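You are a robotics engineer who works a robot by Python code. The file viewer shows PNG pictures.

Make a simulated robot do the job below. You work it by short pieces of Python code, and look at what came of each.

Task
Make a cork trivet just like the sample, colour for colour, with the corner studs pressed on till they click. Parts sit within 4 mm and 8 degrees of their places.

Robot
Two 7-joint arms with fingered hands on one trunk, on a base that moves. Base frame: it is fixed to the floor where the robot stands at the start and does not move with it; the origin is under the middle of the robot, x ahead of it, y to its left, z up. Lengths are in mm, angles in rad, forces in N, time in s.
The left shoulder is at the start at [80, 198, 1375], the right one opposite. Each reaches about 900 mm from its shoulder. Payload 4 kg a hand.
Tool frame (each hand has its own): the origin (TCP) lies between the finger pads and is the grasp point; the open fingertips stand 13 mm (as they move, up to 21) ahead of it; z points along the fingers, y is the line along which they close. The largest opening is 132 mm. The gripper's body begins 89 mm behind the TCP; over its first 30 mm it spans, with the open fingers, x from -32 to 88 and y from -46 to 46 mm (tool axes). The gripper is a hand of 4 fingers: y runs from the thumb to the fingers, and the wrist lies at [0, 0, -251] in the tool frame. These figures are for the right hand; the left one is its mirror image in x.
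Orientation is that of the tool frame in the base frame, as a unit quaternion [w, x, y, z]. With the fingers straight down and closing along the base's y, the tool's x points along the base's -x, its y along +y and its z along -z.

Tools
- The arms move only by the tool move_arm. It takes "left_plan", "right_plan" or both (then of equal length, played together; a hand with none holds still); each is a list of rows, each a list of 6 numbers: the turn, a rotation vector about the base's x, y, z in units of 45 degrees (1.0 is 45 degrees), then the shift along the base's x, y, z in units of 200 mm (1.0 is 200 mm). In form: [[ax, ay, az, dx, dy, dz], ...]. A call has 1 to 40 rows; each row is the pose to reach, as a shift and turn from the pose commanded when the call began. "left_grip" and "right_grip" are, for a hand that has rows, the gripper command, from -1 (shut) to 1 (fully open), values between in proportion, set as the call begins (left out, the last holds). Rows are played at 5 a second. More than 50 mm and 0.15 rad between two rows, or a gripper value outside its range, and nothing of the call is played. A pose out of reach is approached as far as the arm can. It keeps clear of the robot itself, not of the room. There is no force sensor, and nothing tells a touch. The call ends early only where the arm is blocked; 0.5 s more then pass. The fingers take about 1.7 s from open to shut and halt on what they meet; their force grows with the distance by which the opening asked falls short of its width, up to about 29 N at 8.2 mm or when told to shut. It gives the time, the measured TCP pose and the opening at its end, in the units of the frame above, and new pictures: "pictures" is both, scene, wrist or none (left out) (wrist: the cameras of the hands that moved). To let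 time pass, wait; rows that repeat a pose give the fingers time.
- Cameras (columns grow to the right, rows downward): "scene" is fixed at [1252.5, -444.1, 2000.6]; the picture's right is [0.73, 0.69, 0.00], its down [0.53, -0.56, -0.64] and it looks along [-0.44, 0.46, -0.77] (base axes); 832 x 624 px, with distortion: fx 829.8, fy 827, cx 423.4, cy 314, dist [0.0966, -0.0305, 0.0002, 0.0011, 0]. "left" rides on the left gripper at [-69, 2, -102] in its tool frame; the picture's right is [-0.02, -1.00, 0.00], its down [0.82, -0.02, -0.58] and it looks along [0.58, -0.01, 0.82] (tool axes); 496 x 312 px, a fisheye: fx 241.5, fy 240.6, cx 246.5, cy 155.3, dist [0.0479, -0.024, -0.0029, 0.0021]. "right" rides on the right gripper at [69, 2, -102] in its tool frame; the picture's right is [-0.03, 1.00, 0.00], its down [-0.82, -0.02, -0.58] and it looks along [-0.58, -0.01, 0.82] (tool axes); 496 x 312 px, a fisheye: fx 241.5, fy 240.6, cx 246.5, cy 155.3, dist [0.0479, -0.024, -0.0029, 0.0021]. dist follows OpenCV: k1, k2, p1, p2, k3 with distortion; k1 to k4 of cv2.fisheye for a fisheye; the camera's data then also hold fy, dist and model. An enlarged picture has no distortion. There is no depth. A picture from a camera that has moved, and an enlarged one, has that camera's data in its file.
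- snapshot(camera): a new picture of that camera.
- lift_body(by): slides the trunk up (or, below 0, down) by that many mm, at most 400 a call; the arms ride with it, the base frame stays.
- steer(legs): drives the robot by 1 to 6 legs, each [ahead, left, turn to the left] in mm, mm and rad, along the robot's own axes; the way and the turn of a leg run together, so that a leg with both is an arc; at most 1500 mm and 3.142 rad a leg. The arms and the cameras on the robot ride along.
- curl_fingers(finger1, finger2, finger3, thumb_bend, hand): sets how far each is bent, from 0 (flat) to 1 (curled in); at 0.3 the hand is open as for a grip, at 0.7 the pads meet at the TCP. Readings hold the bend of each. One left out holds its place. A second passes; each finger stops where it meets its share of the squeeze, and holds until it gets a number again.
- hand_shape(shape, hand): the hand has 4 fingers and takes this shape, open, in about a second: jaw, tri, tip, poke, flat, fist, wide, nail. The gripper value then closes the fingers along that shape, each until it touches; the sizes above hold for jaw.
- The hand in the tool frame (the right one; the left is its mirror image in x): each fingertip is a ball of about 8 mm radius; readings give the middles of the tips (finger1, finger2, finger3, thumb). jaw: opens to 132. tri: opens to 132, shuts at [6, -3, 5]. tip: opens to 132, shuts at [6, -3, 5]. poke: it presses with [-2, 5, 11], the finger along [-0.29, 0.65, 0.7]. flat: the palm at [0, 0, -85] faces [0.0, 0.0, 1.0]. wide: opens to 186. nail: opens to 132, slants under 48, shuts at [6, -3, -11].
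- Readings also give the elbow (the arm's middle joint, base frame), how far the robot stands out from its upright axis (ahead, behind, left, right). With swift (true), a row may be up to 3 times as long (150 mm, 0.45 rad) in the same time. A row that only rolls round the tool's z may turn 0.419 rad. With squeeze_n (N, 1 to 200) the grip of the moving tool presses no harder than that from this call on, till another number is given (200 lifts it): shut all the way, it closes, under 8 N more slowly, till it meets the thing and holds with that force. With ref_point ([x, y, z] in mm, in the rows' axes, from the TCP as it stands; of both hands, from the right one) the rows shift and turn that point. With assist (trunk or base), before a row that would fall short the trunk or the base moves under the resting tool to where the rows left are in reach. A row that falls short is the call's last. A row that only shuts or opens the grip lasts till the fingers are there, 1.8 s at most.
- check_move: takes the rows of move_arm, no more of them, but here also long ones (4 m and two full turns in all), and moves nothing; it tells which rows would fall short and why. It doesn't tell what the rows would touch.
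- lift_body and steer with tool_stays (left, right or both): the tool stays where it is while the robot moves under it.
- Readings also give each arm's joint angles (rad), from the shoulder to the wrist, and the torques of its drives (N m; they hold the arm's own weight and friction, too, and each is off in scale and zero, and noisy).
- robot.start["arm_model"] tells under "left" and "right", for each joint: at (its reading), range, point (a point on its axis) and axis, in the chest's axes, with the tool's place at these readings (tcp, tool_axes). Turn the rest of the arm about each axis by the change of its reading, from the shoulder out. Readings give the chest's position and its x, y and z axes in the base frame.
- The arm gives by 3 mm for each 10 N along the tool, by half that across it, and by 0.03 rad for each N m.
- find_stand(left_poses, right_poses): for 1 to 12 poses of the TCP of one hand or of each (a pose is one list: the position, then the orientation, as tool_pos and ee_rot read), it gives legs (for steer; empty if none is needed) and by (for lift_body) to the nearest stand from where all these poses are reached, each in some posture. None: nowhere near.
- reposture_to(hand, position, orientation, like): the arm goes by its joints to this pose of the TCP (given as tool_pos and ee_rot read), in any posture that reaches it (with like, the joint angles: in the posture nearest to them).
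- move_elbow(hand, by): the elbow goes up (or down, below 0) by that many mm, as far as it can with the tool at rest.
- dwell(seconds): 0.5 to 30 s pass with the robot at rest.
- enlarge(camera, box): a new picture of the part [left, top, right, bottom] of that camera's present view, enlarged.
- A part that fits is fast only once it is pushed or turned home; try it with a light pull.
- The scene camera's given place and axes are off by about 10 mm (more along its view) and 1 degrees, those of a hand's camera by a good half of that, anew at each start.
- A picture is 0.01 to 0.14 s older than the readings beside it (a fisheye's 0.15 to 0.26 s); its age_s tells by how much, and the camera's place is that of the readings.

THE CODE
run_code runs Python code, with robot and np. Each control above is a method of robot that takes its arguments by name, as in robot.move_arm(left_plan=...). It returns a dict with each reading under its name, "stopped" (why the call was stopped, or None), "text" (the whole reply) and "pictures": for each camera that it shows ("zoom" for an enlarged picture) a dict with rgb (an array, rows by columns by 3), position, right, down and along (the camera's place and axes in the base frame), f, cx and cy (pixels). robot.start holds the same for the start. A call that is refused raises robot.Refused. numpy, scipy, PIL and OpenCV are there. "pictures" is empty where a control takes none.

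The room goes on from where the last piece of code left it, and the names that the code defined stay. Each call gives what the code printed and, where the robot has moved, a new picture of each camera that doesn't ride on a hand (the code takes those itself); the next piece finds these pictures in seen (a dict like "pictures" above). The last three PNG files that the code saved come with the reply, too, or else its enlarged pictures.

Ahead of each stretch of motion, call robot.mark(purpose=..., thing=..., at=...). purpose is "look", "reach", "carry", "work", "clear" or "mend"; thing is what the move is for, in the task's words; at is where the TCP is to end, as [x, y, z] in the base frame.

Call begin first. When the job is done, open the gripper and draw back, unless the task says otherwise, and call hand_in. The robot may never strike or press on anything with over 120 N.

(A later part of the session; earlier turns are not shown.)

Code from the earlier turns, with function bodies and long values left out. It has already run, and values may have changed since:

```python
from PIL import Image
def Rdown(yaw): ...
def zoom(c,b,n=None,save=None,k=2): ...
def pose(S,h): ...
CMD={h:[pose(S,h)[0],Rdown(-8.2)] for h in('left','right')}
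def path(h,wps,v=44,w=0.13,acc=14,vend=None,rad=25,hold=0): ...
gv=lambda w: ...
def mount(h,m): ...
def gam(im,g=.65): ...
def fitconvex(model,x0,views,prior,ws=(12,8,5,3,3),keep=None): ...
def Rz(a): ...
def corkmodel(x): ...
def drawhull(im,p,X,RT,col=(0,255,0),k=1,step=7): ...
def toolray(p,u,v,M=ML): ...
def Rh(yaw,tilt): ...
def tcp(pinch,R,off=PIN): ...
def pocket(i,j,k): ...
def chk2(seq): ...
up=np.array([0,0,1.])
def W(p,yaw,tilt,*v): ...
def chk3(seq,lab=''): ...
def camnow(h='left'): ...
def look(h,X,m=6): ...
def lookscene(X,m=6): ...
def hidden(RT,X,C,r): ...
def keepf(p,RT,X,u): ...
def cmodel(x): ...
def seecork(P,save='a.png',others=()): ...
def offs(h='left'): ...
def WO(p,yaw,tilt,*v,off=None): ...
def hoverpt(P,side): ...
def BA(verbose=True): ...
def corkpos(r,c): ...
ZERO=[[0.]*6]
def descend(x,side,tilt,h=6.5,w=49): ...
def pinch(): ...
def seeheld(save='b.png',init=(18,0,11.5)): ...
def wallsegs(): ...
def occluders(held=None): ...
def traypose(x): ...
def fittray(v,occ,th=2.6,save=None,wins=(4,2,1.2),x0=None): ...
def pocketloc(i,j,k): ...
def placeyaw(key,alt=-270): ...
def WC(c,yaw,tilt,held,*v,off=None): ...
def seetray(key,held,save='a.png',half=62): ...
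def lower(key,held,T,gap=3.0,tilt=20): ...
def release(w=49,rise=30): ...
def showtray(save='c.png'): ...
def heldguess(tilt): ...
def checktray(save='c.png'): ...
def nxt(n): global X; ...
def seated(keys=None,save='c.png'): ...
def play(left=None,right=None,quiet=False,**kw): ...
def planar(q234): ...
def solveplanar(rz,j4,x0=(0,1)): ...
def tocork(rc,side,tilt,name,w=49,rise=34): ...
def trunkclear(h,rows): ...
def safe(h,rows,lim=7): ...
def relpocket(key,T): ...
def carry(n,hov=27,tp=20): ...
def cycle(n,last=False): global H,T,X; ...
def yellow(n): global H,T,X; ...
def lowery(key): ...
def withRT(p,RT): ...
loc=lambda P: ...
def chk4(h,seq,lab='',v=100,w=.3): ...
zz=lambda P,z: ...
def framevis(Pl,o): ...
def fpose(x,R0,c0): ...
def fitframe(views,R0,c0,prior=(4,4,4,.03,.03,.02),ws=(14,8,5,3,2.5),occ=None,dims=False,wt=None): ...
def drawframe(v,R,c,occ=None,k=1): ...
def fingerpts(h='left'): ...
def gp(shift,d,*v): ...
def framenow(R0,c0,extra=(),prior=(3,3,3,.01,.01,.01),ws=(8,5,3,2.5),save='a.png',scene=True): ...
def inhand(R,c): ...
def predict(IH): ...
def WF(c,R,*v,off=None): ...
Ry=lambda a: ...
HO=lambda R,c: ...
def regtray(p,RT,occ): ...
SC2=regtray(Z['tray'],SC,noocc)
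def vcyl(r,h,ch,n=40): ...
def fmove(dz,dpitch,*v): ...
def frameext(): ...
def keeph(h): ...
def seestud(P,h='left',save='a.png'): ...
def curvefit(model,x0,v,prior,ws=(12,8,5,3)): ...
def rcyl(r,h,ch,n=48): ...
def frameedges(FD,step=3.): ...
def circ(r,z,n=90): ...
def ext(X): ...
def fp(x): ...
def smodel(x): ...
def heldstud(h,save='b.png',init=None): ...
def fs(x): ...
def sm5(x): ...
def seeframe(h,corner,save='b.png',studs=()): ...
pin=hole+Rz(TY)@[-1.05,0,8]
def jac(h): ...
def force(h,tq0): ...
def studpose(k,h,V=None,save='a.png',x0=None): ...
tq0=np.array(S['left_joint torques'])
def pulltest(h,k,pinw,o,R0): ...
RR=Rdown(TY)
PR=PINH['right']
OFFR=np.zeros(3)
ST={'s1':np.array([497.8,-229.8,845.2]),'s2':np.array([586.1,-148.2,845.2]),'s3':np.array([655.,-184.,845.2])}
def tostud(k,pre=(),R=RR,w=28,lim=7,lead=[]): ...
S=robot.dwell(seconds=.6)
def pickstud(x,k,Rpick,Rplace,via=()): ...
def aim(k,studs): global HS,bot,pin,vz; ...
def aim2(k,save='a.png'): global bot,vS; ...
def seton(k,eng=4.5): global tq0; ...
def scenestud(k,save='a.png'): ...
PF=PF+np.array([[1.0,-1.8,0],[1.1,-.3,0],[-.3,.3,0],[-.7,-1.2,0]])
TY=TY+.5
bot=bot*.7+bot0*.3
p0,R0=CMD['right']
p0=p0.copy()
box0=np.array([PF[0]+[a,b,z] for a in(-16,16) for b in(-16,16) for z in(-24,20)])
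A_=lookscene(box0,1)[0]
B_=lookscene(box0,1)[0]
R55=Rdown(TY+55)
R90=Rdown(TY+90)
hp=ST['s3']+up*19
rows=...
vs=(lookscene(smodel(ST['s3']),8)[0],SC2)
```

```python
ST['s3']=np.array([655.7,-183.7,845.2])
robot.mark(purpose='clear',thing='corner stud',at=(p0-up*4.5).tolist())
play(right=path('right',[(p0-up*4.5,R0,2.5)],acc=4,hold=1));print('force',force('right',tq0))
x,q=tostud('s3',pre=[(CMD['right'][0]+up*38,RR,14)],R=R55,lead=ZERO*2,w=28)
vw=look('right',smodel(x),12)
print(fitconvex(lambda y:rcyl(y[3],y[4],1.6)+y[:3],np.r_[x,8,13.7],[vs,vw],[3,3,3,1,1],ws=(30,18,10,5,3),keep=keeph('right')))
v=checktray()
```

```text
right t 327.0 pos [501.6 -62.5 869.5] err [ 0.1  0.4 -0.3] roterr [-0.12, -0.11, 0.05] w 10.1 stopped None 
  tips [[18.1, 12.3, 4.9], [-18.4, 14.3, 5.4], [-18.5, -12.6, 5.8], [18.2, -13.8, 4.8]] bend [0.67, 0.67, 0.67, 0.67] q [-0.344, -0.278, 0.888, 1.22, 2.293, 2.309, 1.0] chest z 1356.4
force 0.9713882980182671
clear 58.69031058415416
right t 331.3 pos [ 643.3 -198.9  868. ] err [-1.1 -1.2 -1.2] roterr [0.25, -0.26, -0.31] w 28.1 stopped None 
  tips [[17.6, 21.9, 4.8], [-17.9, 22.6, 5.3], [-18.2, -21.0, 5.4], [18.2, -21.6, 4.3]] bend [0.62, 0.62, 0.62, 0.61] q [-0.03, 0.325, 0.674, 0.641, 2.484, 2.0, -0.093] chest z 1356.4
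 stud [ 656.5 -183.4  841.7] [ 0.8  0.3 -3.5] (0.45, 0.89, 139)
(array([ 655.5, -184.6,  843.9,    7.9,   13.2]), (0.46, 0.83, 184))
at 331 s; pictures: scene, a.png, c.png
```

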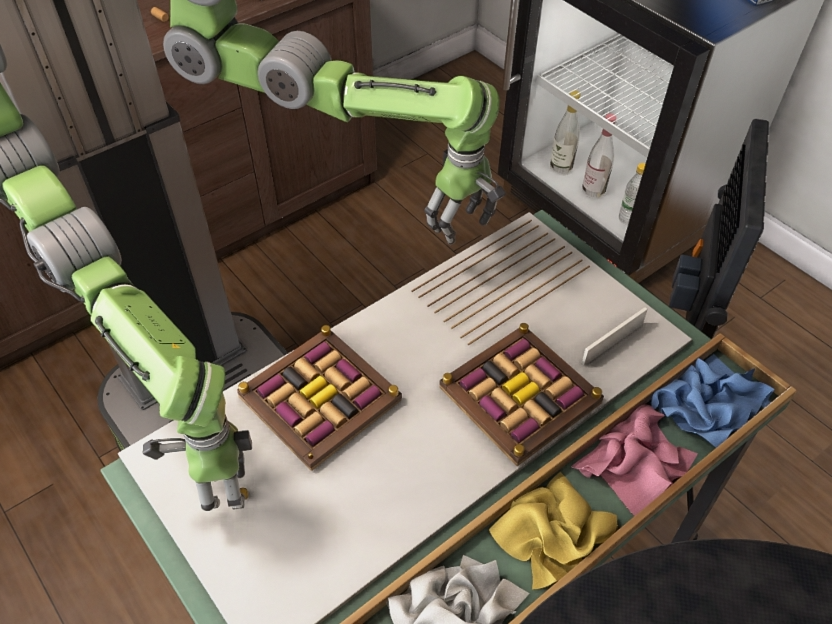

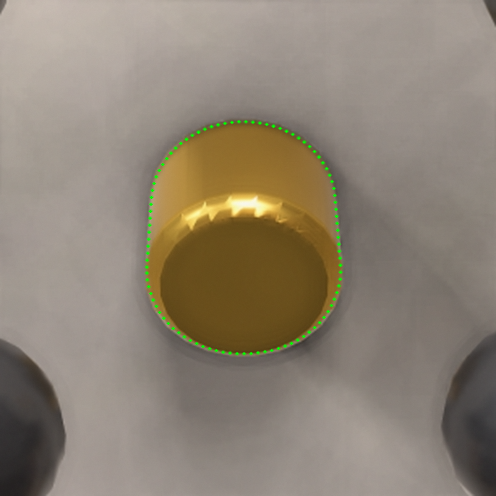

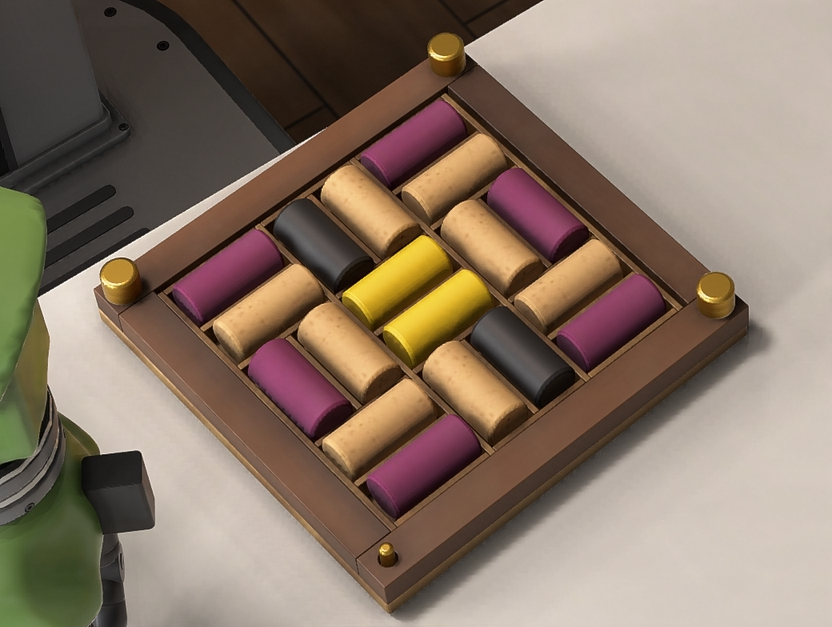

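```python
x=np.array([655.3,-184.8,844.4])
pickstud(x,1,R55,R90)
aim(1,studs=[0,2,3])
```

```text
right t 336.6 pos [691.7 -95.2 890.7] err [ 0.3 -1.6  0.5] roterr [0.17, 0.16, -0.27] w 10.6 stopped None 
  tips [[17.9, 13.0, 4.3], [-17.8, 13.4, 6.5], [-18.1, -13.3, 6.5], [18.0, -12.3, 4.7]] bend [0.67, 0.66, 0.66, 0.67] q [-0.22, 0.604, 0.531, 0.435, 2.531, 1.908, -0.464] chest z 1357.0
 held stud [-18.1  -0.    4.1   2.    1.5] (0.31, 0.87, 111)
 frame d [ 1.3  0.1 -0.8] [-0.02, -0.01, -0.04] (0.24, 0.94, [39, 225])
 pin-hole [-0.4  0.   7.9] r 3.03 (0.16, 1.0, 14) pin-bottom [  1.1   1.6 -11. ]
at 337 s; pictures: scene, b.png, c.png, a.png
```

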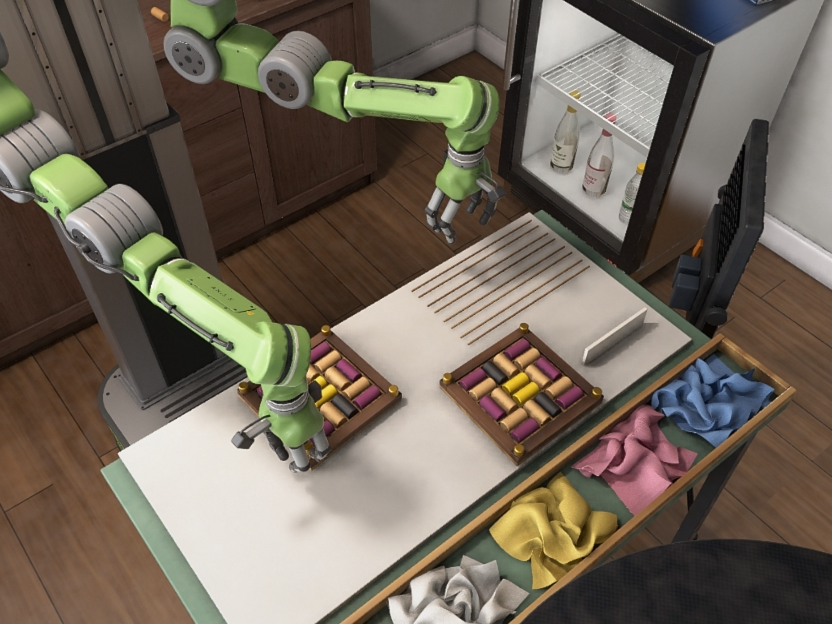

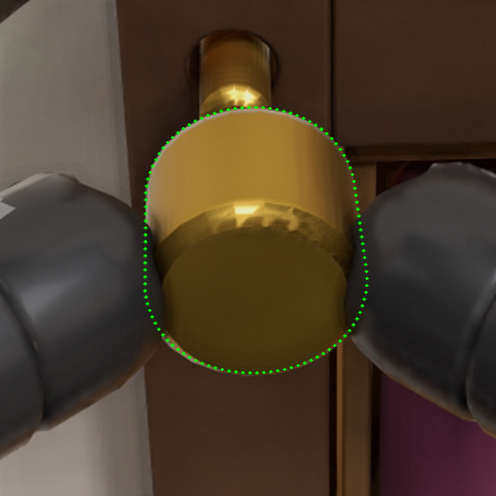

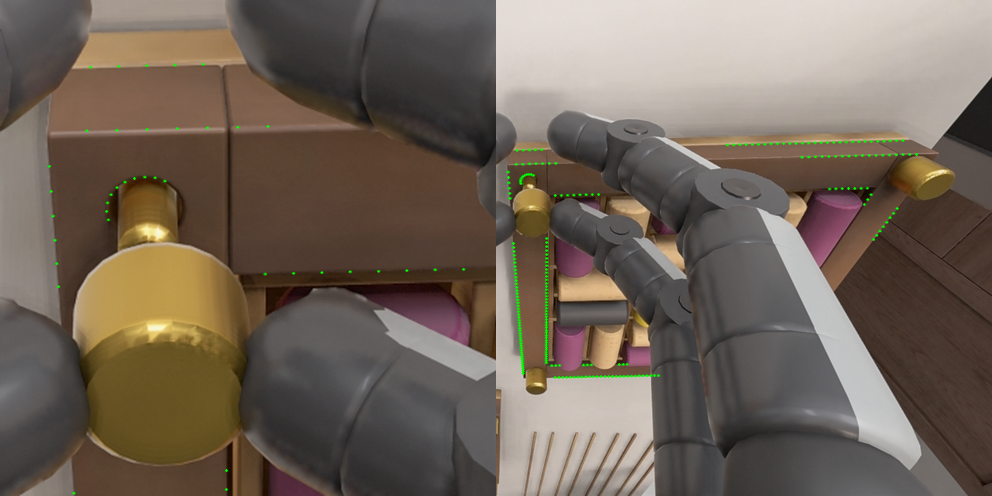

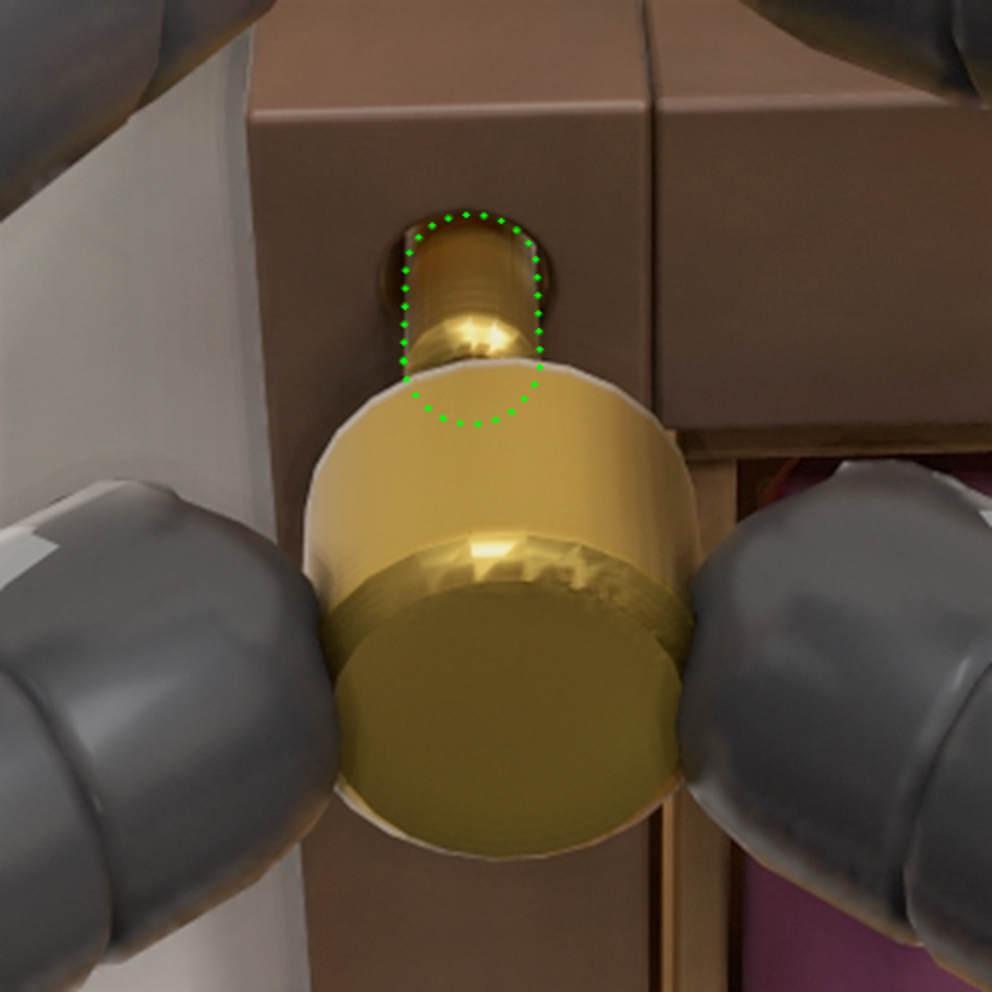

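```python
bot0=bot.copy()
try: aim2(1)
except Exception as e: print('aim2',e)
print(pin,bot,bot0,PF[1])
```

```text
numpy/_core/fromnumeric.py:3860: RuntimeWarning: Mean of empty slice.
  return _methods._mean(a, axis=axis, dtype=dtype,
numpy/_core/_methods.py:144: RuntimeWarning: invalid value encountered in scalar divide
  ret = ret.dtype.type(ret / rcount)
code21:43: RuntimeWarning: Mean of empty slice.
  r=s.fun[:-len(x)];return x,(round(float(np.median(np.abs(r))),2),round(float((np.abs(r)<1).mean()),2),len(r))
 pin in scene [0. 0. 0.] (nan, nan, 0)
 stud top in tool [-18.3  -0.1   4.7] [8.06, 13.59] (0.4, 0.75, 121) pin-bottom [  1.2   1.3 -11. ]
[694.5 -75.8 861.9] [693.2 -77.  872.9] [693.3 -77.3 872.9] [692.6 -75.7 862.4]
at 337 s; pictures: a.png
```

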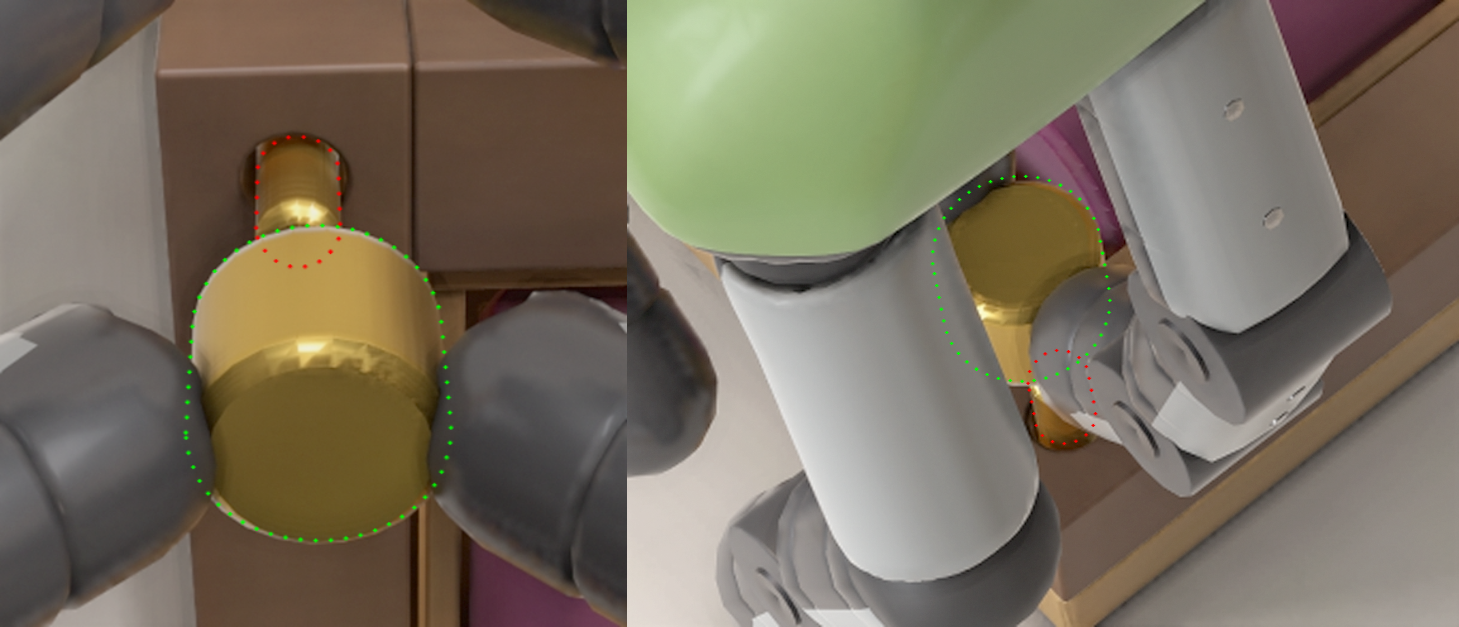

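```python
p0,R0=CMD['right'];d=pin-bot;PZ=p0+d
robot.mark(purpose='carry',thing='corner stud',at=(PZ-up*4.5).tolist())
pinA=pin.copy();pA,RA=pose(S,'right');botT=RA.T@(bot-pA)
play(right=path('right',[(PZ+up*3.5,R0,4)],acc=4,hold=4))
p,R=pose(S,'right');print('by readings',(pinA-(p+R@botT))@Rz(TY))
HS=heldstud('right','b.png');Rf,cf=seeframe('right',1,'c.png',studs=[0,2,3]);hole=HO(Rf,cf)[1]
print('hole-pinA',(hole-pinA)@Rz(TY),'pin-bot',(hole+Rz(TY)@[-.4,0,7.9]-(p+R@botT))@Rz(TY))
```

```text
right t 338.4 pos [691.9 -94.8 881.4] err [-0.8 -2.4 -1.4] roterr [0.17, 0.32, -0.27] w 10.6 stopped None 
  tips [[17.9, 13.0, 4.3], [-17.8, 13.4, 6.5], [-18.4, -14.4, 5.4], [18.0, -12.3, 4.7]] bend [0.67, 0.66, 0.67, 0.67] q [-0.222, 0.628, 0.49, 0.426, 2.548, 1.874, -0.447] chest z 1357.0
by readings [ 1.1  0.9 -1.7]
 held stud [-18.1  -0.    4.    0.    1.4] (0.32, 0.9, 107)
 frame d [ 0.1 -0.5 -1.9] [-0.07, 0.05, -0.05] (0.25, 0.94, [43, 223])
hole-pinA [-0.8 -0.7 -9. ] pin-bot [-0.1  0.2 -2.7]
at 338 s; pictures: scene, b.png, c.png
```

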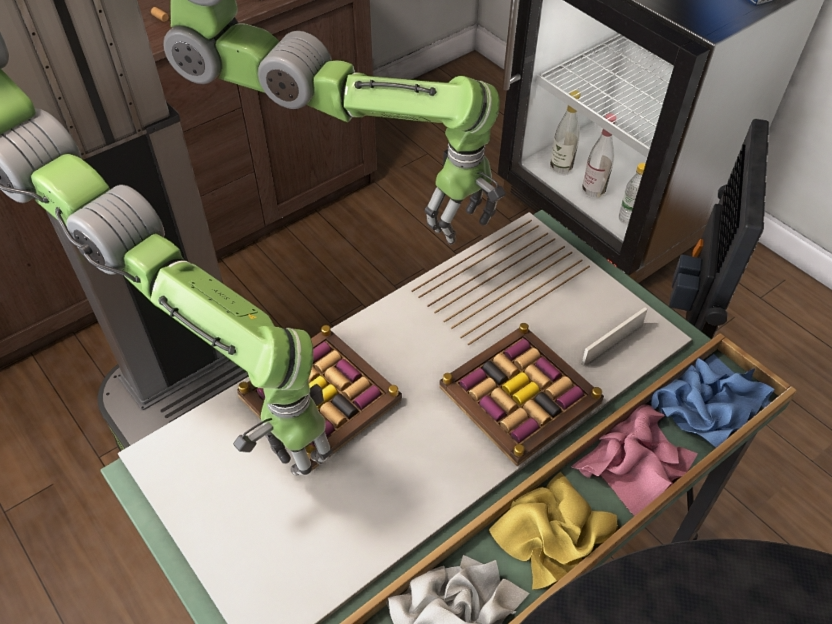

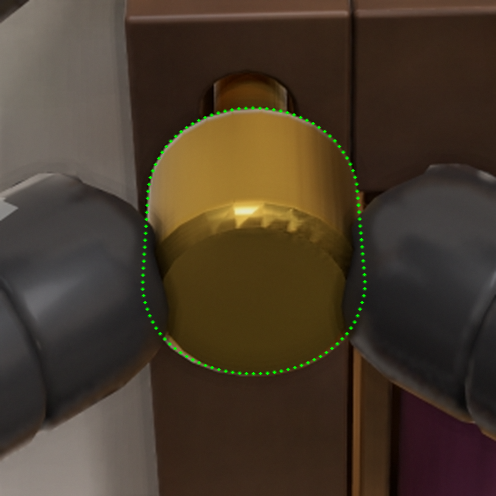

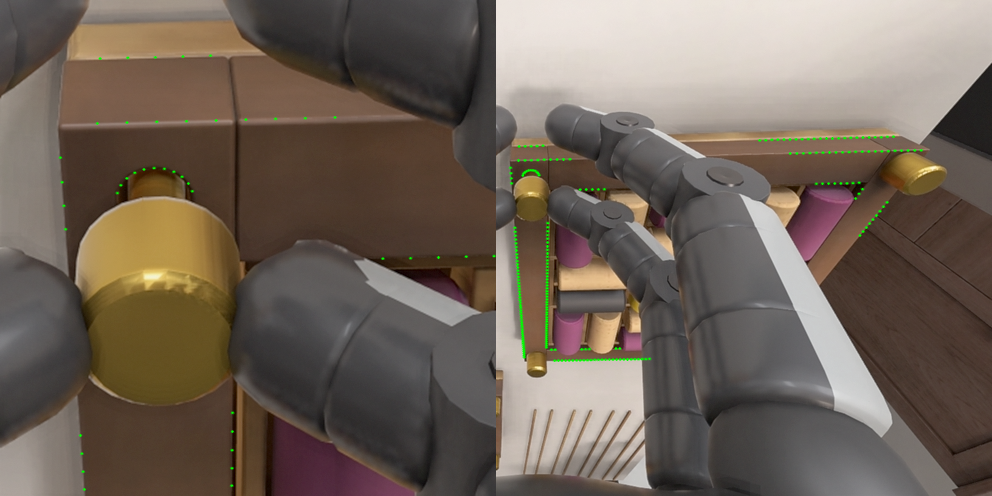

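```python
tq0=np.array(S['right_joint torques'])
robot.mark(purpose='work',thing='corner stud',at=(PZ-up*4.5).tolist())
play(right=path('right',[(PZ-up*4.5,R0,2.5)],acc=4,hold=4));print('force',force('right',tq0))
def wriststud(k,studs):
    p,R=pose(S,'right');HS=heldstud('right','b.png');Rf,cf=seeframe('right',k,'c.png',studs=studs);hole=HO(Rf,cf)[k]
    print('top over frame (wrist)',(p+R@HS[0][:3]-hole)@Rz(TY))
wriststud(1,[0,2,3])
xs=scenestud(1,'a.png')
```

```text
right t 340.1 pos [692.6 -93.4 874.3] err [-0.1 -1.  -0.5] roterr [0.17, 0.32, -0.27] w 10.7 stopped None 
  tips [[17.9, 13.0, 4.3], [-17.0, 13.8, 4.9], [-18.2, -13.0, 5.2], [18.0, -12.3, 4.7]] bend [0.67, 0.67, 0.67, 0.67] q [-0.223, 0.646, 0.456, 0.421, 2.562, 1.845, -0.431] chest z 1357.0
force -0.33885448946878
 held stud [-17.3   0.    3.5  -1.8   3.4] (0.32, 0.93, 107)
 frame d [ 0.4  0.1 -1.4] [-0.1, 0.01, -0.09] (0.3, 0.94, [31, 215])
top over frame (wrist) [ 0.  -0.2 17.3]
 stud top over frame [ 0.5  0.6 15.8] (0.4, 0.7, 27)
at 340 s; pictures: scene, b.png, c.png, a.png
```

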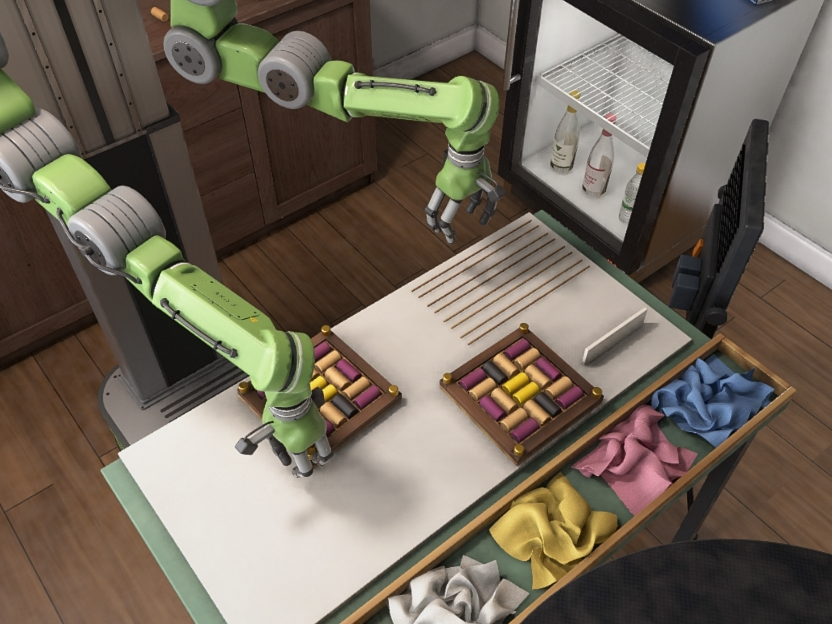

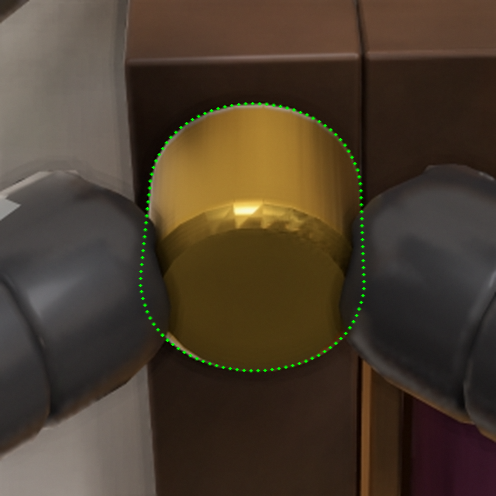

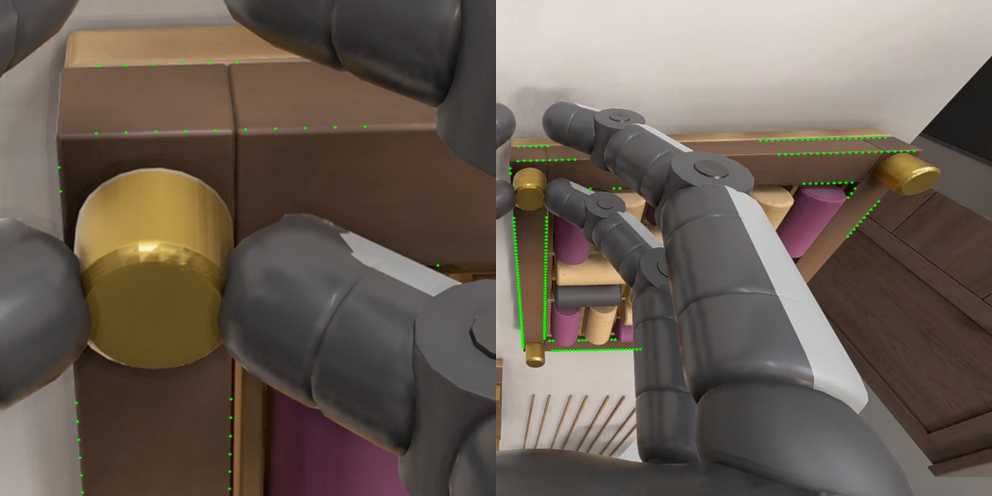

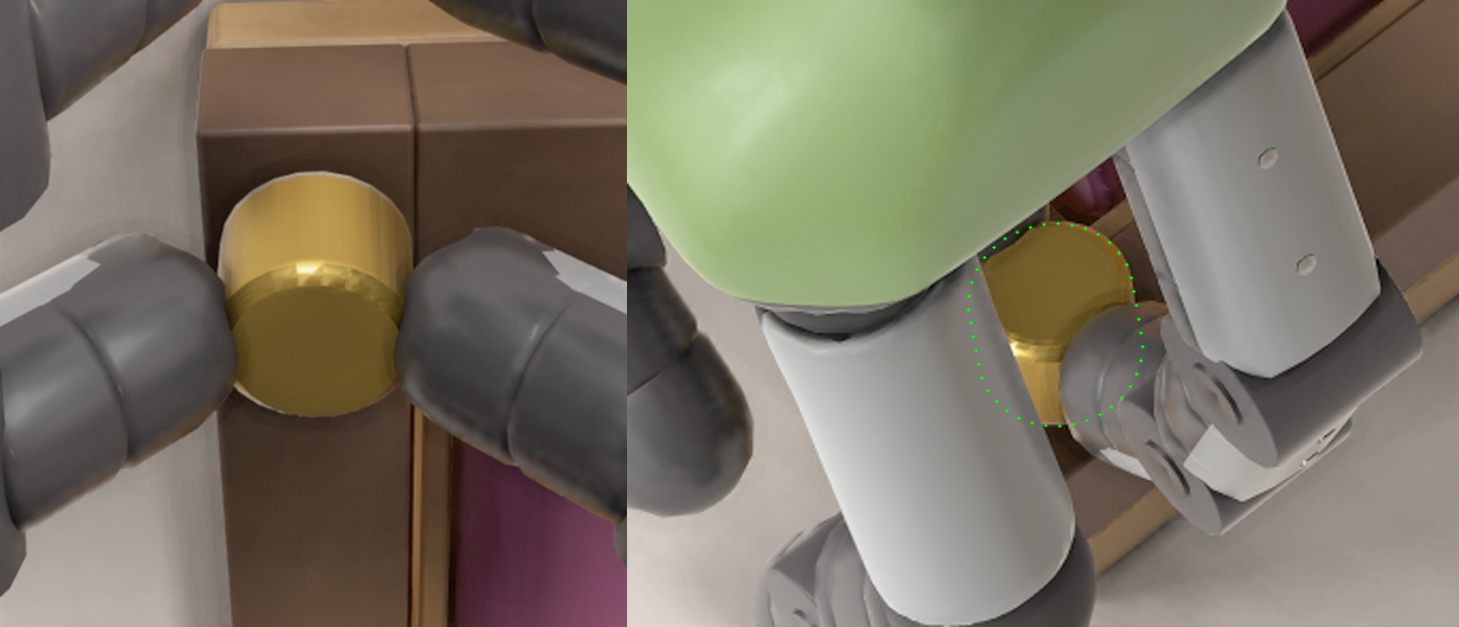

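```python
p0,R0=CMD['right'];p0=p0.copy()
robot.mark(purpose='work',thing='corner stud',at=(p0-up*5).tolist())
play(right=path('right',[(p0-up*13,R0,2.5)],acc=4,hold=3));print('force',force('right',tq0))
wriststud(1,[0,2,3])
xs=scenestud(1,'a.png')
box1=np.array([PF[1]+[a,b,z] for a in(-24,24) for b in(-24,24) for z in(-30,20)]);A_=lookscene(box1,1)[0]
```

```text
right t 342.2 pos [692.6 -93.6 868.6] err [-0.1 -1.2  6.8] roterr [0.73, -0.11, -0.11] w 11.2 stopped None 
  tips [[17.9, 13.0, 4.3], [-17.6, 12.9, 4.9], [-18.2, -13.0, 5.2], [18.0, -12.3, 4.7]] bend [0.67, 0.67, 0.67, 0.67] q [-0.22, 0.67, 0.412, 0.415, 2.588, 1.806, -0.419] chest z 1356.4
force 9.105972813240301
 held stud [-17.    0.4   0.1  -0.5   2.5] (0.24, 1.0, 97)
 frame d [ 0.1 -0.1 -0.6] [-0.17, -0.31, 0.02] (0.25, 0.94, [33, 220])
top over frame (wrist) [-0.3 -0.7 13.8]
 stud top over frame [ 0.6  0.2 13.5] (0.31, 0.86, 35)
at 342 s; pictures: scene, b.png, c.png, a.png
```

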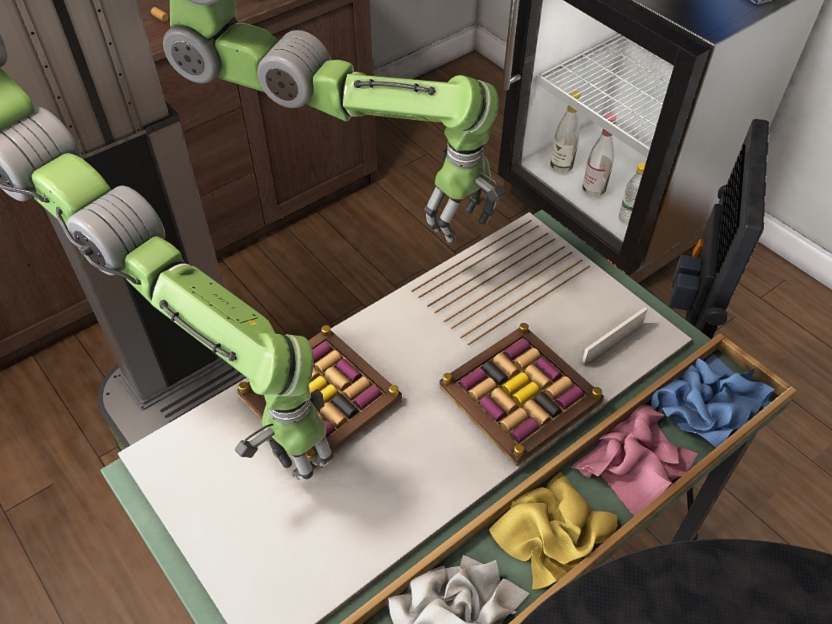

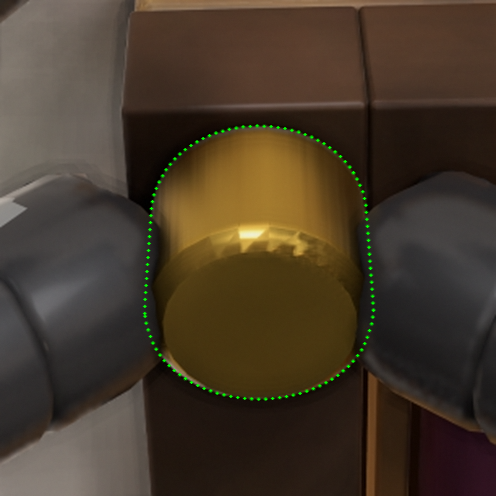

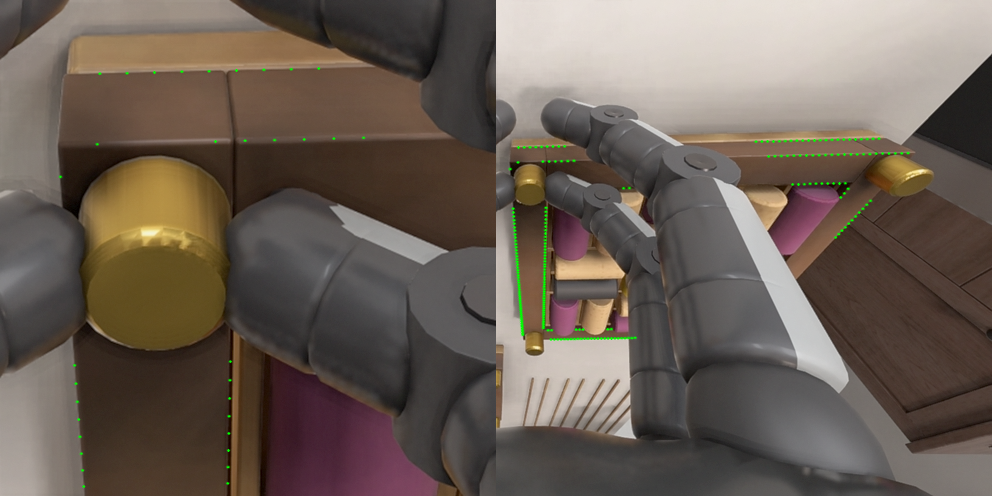

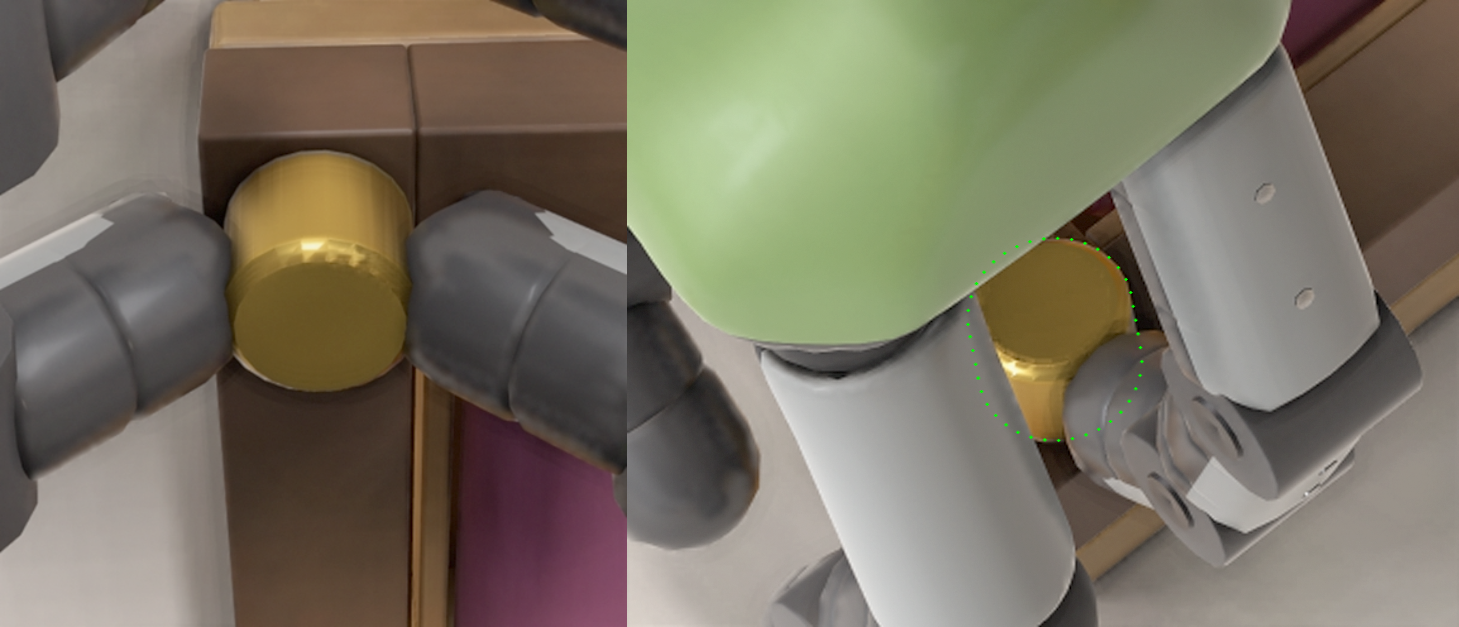

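```python
robot.mark(purpose='work',thing='corner stud',at=(p0-up*1).tolist())
play(right=path('right',[(p0-up*.6,R0,3)],acc=4,hold=4));print('force',force('right',tq0))
xs=scenestud(1,'b.png')
B_=lookscene(box1,1)[0]
Image.fromarray(np.hstack([gam(A_['rgb'],.7),gam(B_['rgb'],.7)])).save('a.png')
```

```text
right t 344.4 pos [692.8 -93.9 870.5] err [ 0.1 -1.5 -3.7] roterr [0.17, 0.32, -0.27] w 10.4 stopped None 
  tips [[17.9, 13.0, 4.3], [-17.6, 12.9, 4.9], [-17.7, -14.2, 5.5], [18.0, -12.3, 4.7]] bend [0.67, 0.67, 0.66, 0.67] q [-0.225, 0.644, 0.449, 0.426, 2.564, 1.84, -0.428] chest z 1356.4
force -1.7752794184598972
 stud top over frame [ 0.6  0.5 13.5] (0.19, 0.96, 27)
at 344 s; pictures: scene, b.png, a.png
```

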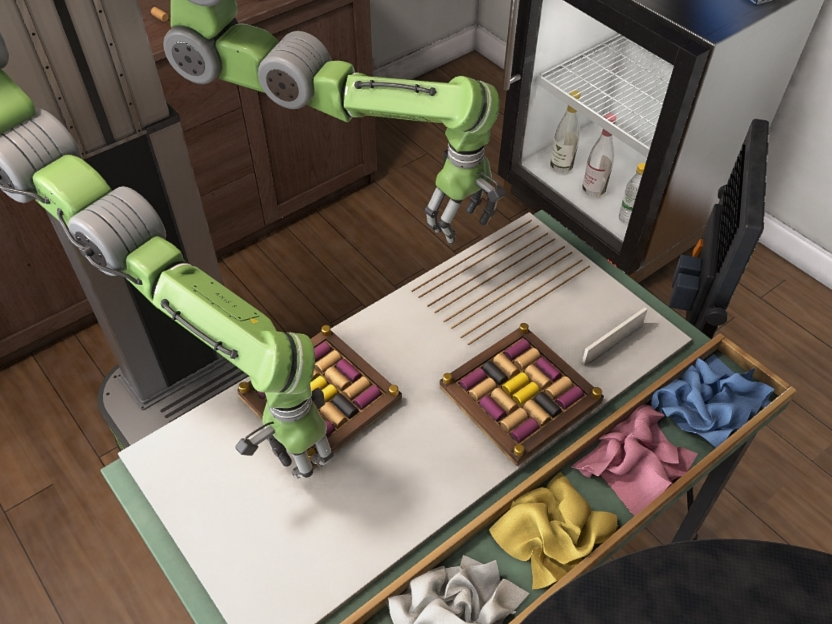

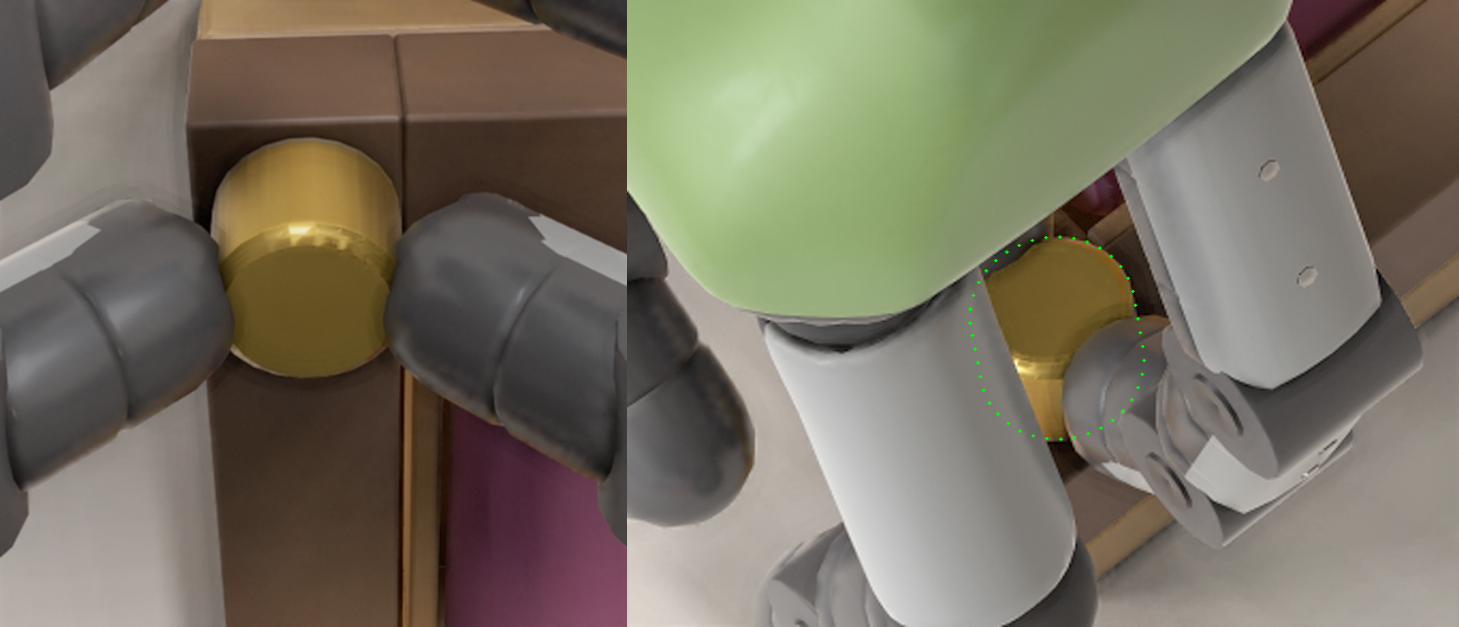

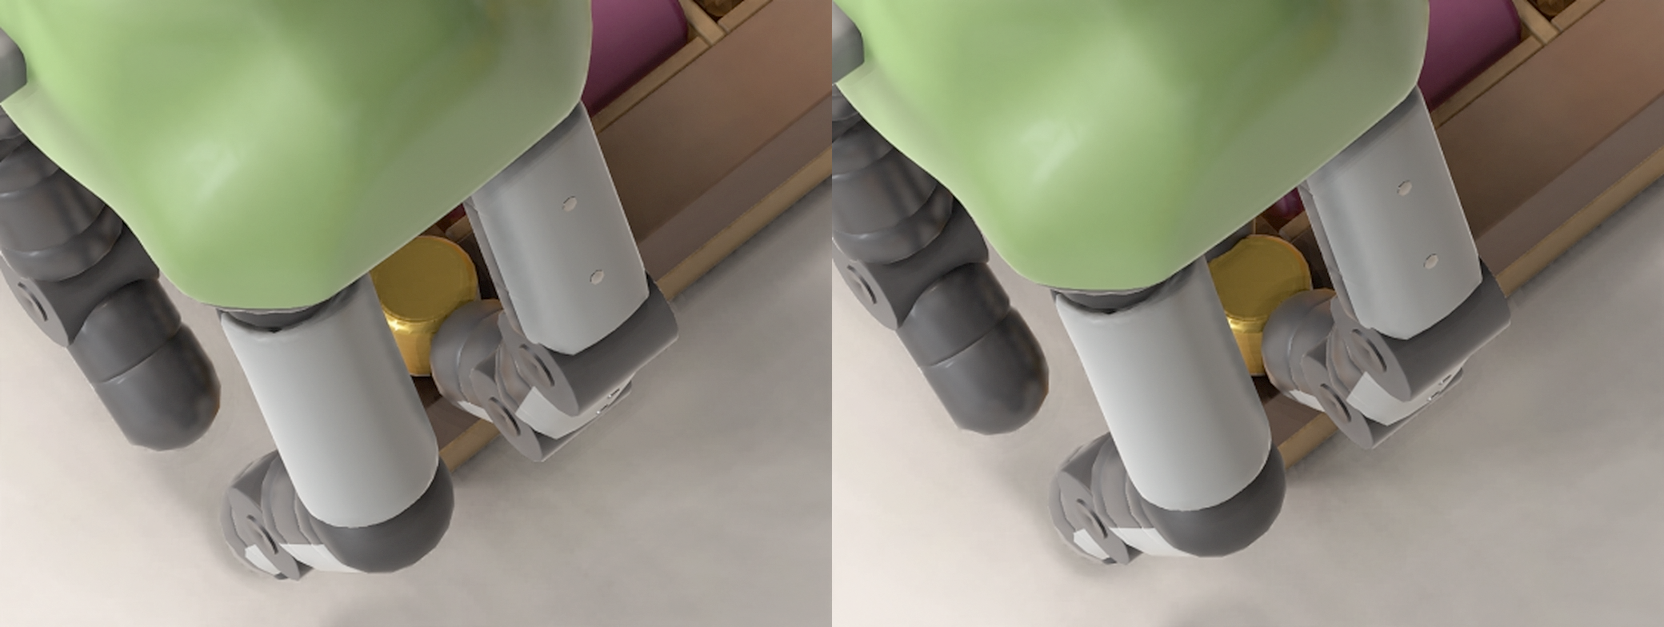

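```python
play(right=path('right',[(p0+up*1.2,R0,2)],acc=4,hold=3));print('force',force('right',tq0))
xs=scenestud(1,'b.png')
C_=lookscene(box1,1)[0]
Image.fromarray(np.hstack([gam(B_['rgb'],.7),gam(C_['rgb'],.7)])).save('a.png')
```

```text
right t 345.6 pos [693.  -92.7 873.6] err [ 0.3 -0.3 -2.4] roterr [0.17, 0.32, -0.27] w 11.3 stopped None 
  tips [[17.9, 13.0, 4.3], [-17.6, 12.9, 4.9], [-17.3, -12.9, 5.1], [18.0, -12.3, 4.7]] bend [0.67, 0.67, 0.67, 0.67] q [-0.225, 0.644, 0.454, 0.426, 2.56, 1.845, -0.429] chest z 1356.4
force -2.2222426918127525
 stud top over frame [ 0.4  1.2 15.2] (0.46, 0.68, 28)
at 346 s; pictures: scene, b.png, a.png
```

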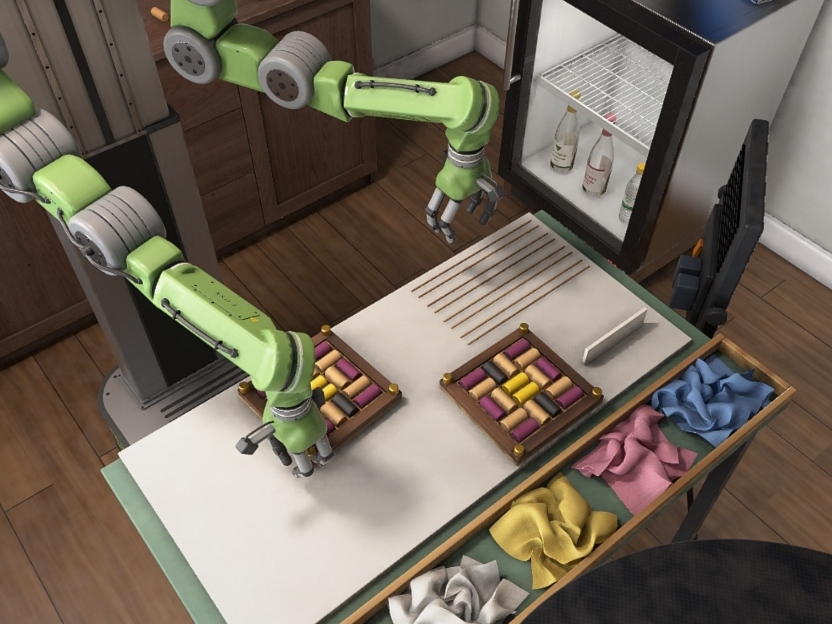

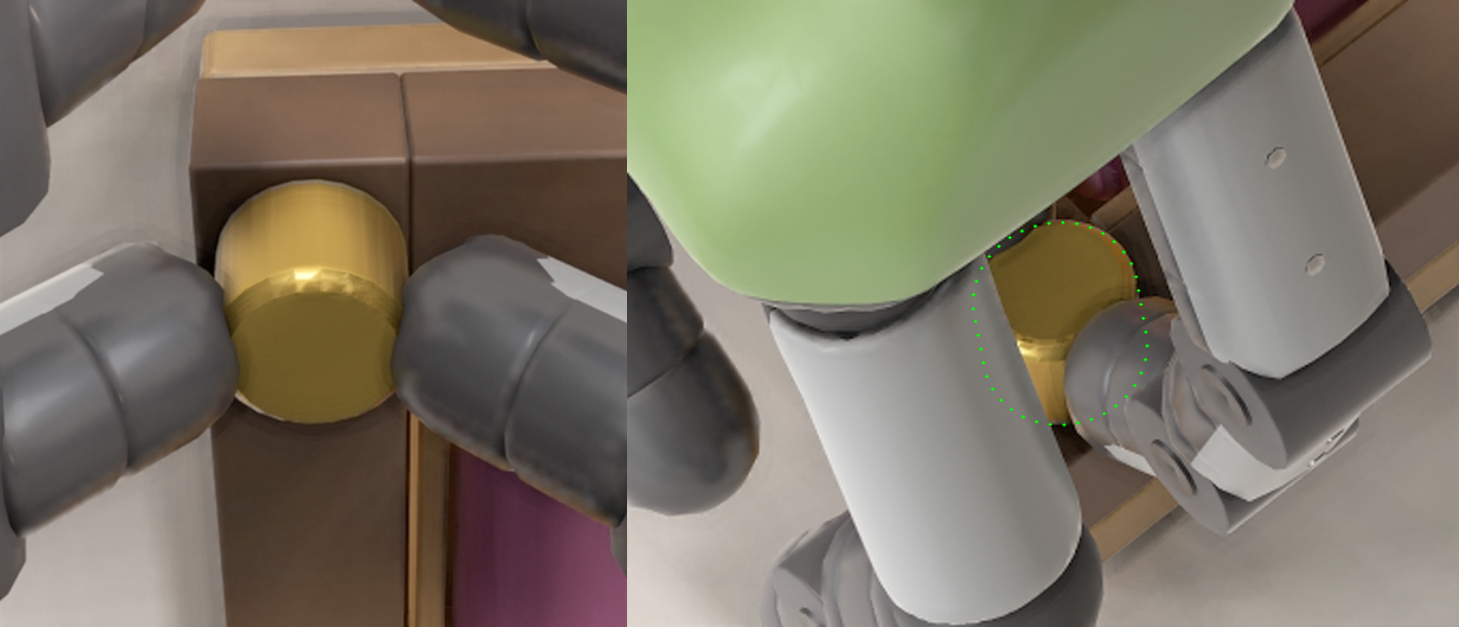

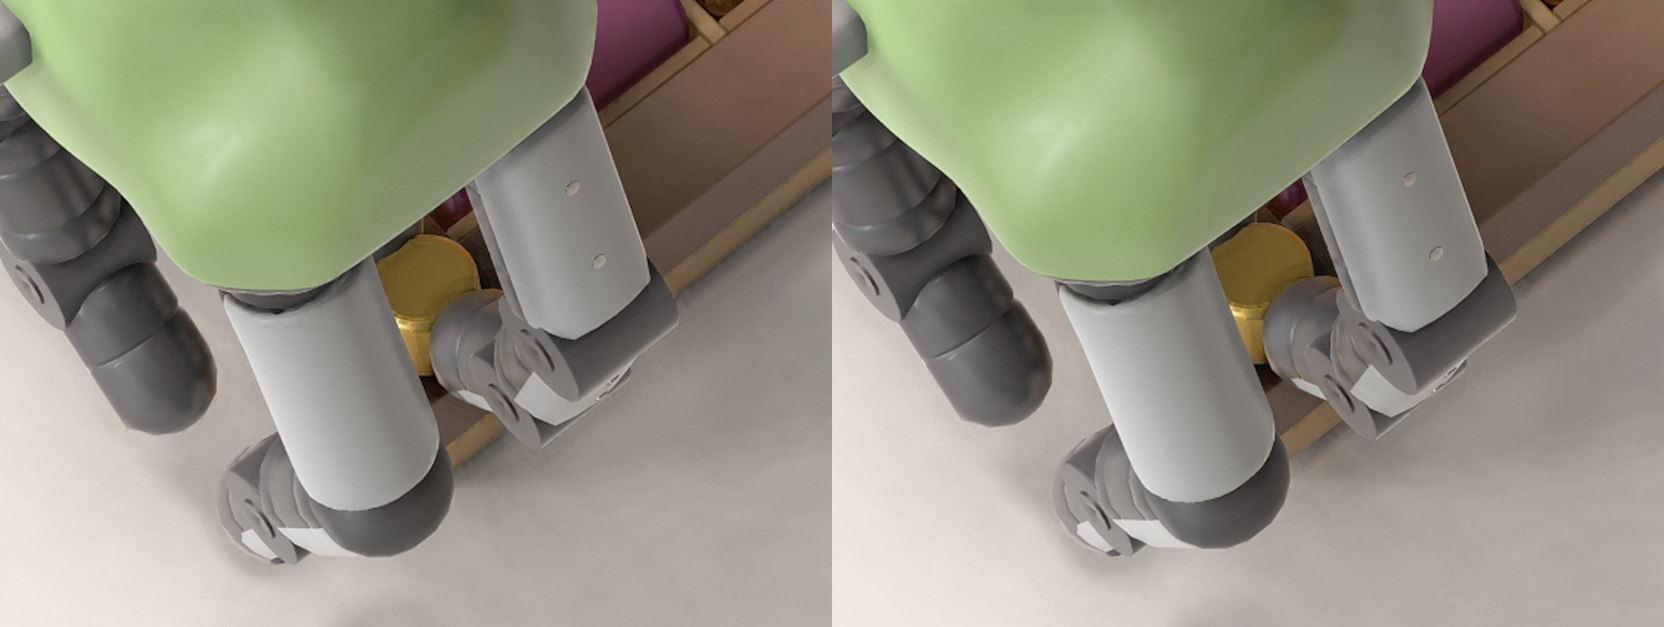

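```python
end=np.array([600.,-230,980])
robot.mark(purpose='clear',thing='corner stud',at=end.tolist())
play(right=path('right',[(p0-up*4.0,R0,2.5)],acc=4,hold=1));print('force',force('right',tq0))
c=CMD['right'][0].copy()
rows=ZERO*2+path('right',[(c+up*45,R0,14),(end,Rdown(TY+45))],rad=22,hold=2)
print(trunkclear('right',rows))
play(right=safe('right',rows),right_grip=gv(60))
v=checktray('a.png')
vs_=zoom('scene',[430,312,614,472]);Image.fromarray(vs_['rgb']).save('b.png')
```

```text
right t 346.5 pos [692.9 -93.8 870.1] err [ 0.2 -1.4 -0.7] roterr [0.25, 0.23, -0.27] w 11.2 stopped None 
  tips [[17.9, 13.0, 4.3], [-17.6, 12.9, 4.9], [-17.3, -12.9, 5.1], [18.0, -12.3, 4.7]] bend [0.67, 0.67, 0.67, 0.67] q [-0.223, 0.646, 0.442, 0.426, 2.567, 1.833, -0.424] chest z 1356.4
force 0.23478412713244706
108.42803048863345
right t 350.3 pos [ 600.7 -231.2  979.4] err [ 0.7 -1.2 -0.6] roterr [0.3, -0.13, -0.23] w 59.9 stopped None 
  tips [[17.8, 38.6, 5.4], [-18.1, 37.8, 5.4], [-18.2, -37.6, 4.9], [17.8, -37.7, 5.3]] bend [0.52, 0.52, 0.52, 0.52] q [0.047, 0.079, 1.127, 0.71, 2.19, 2.464, -0.288] chest z 1356.1
at 350 s; pictures: scene, a.png, b.png
```

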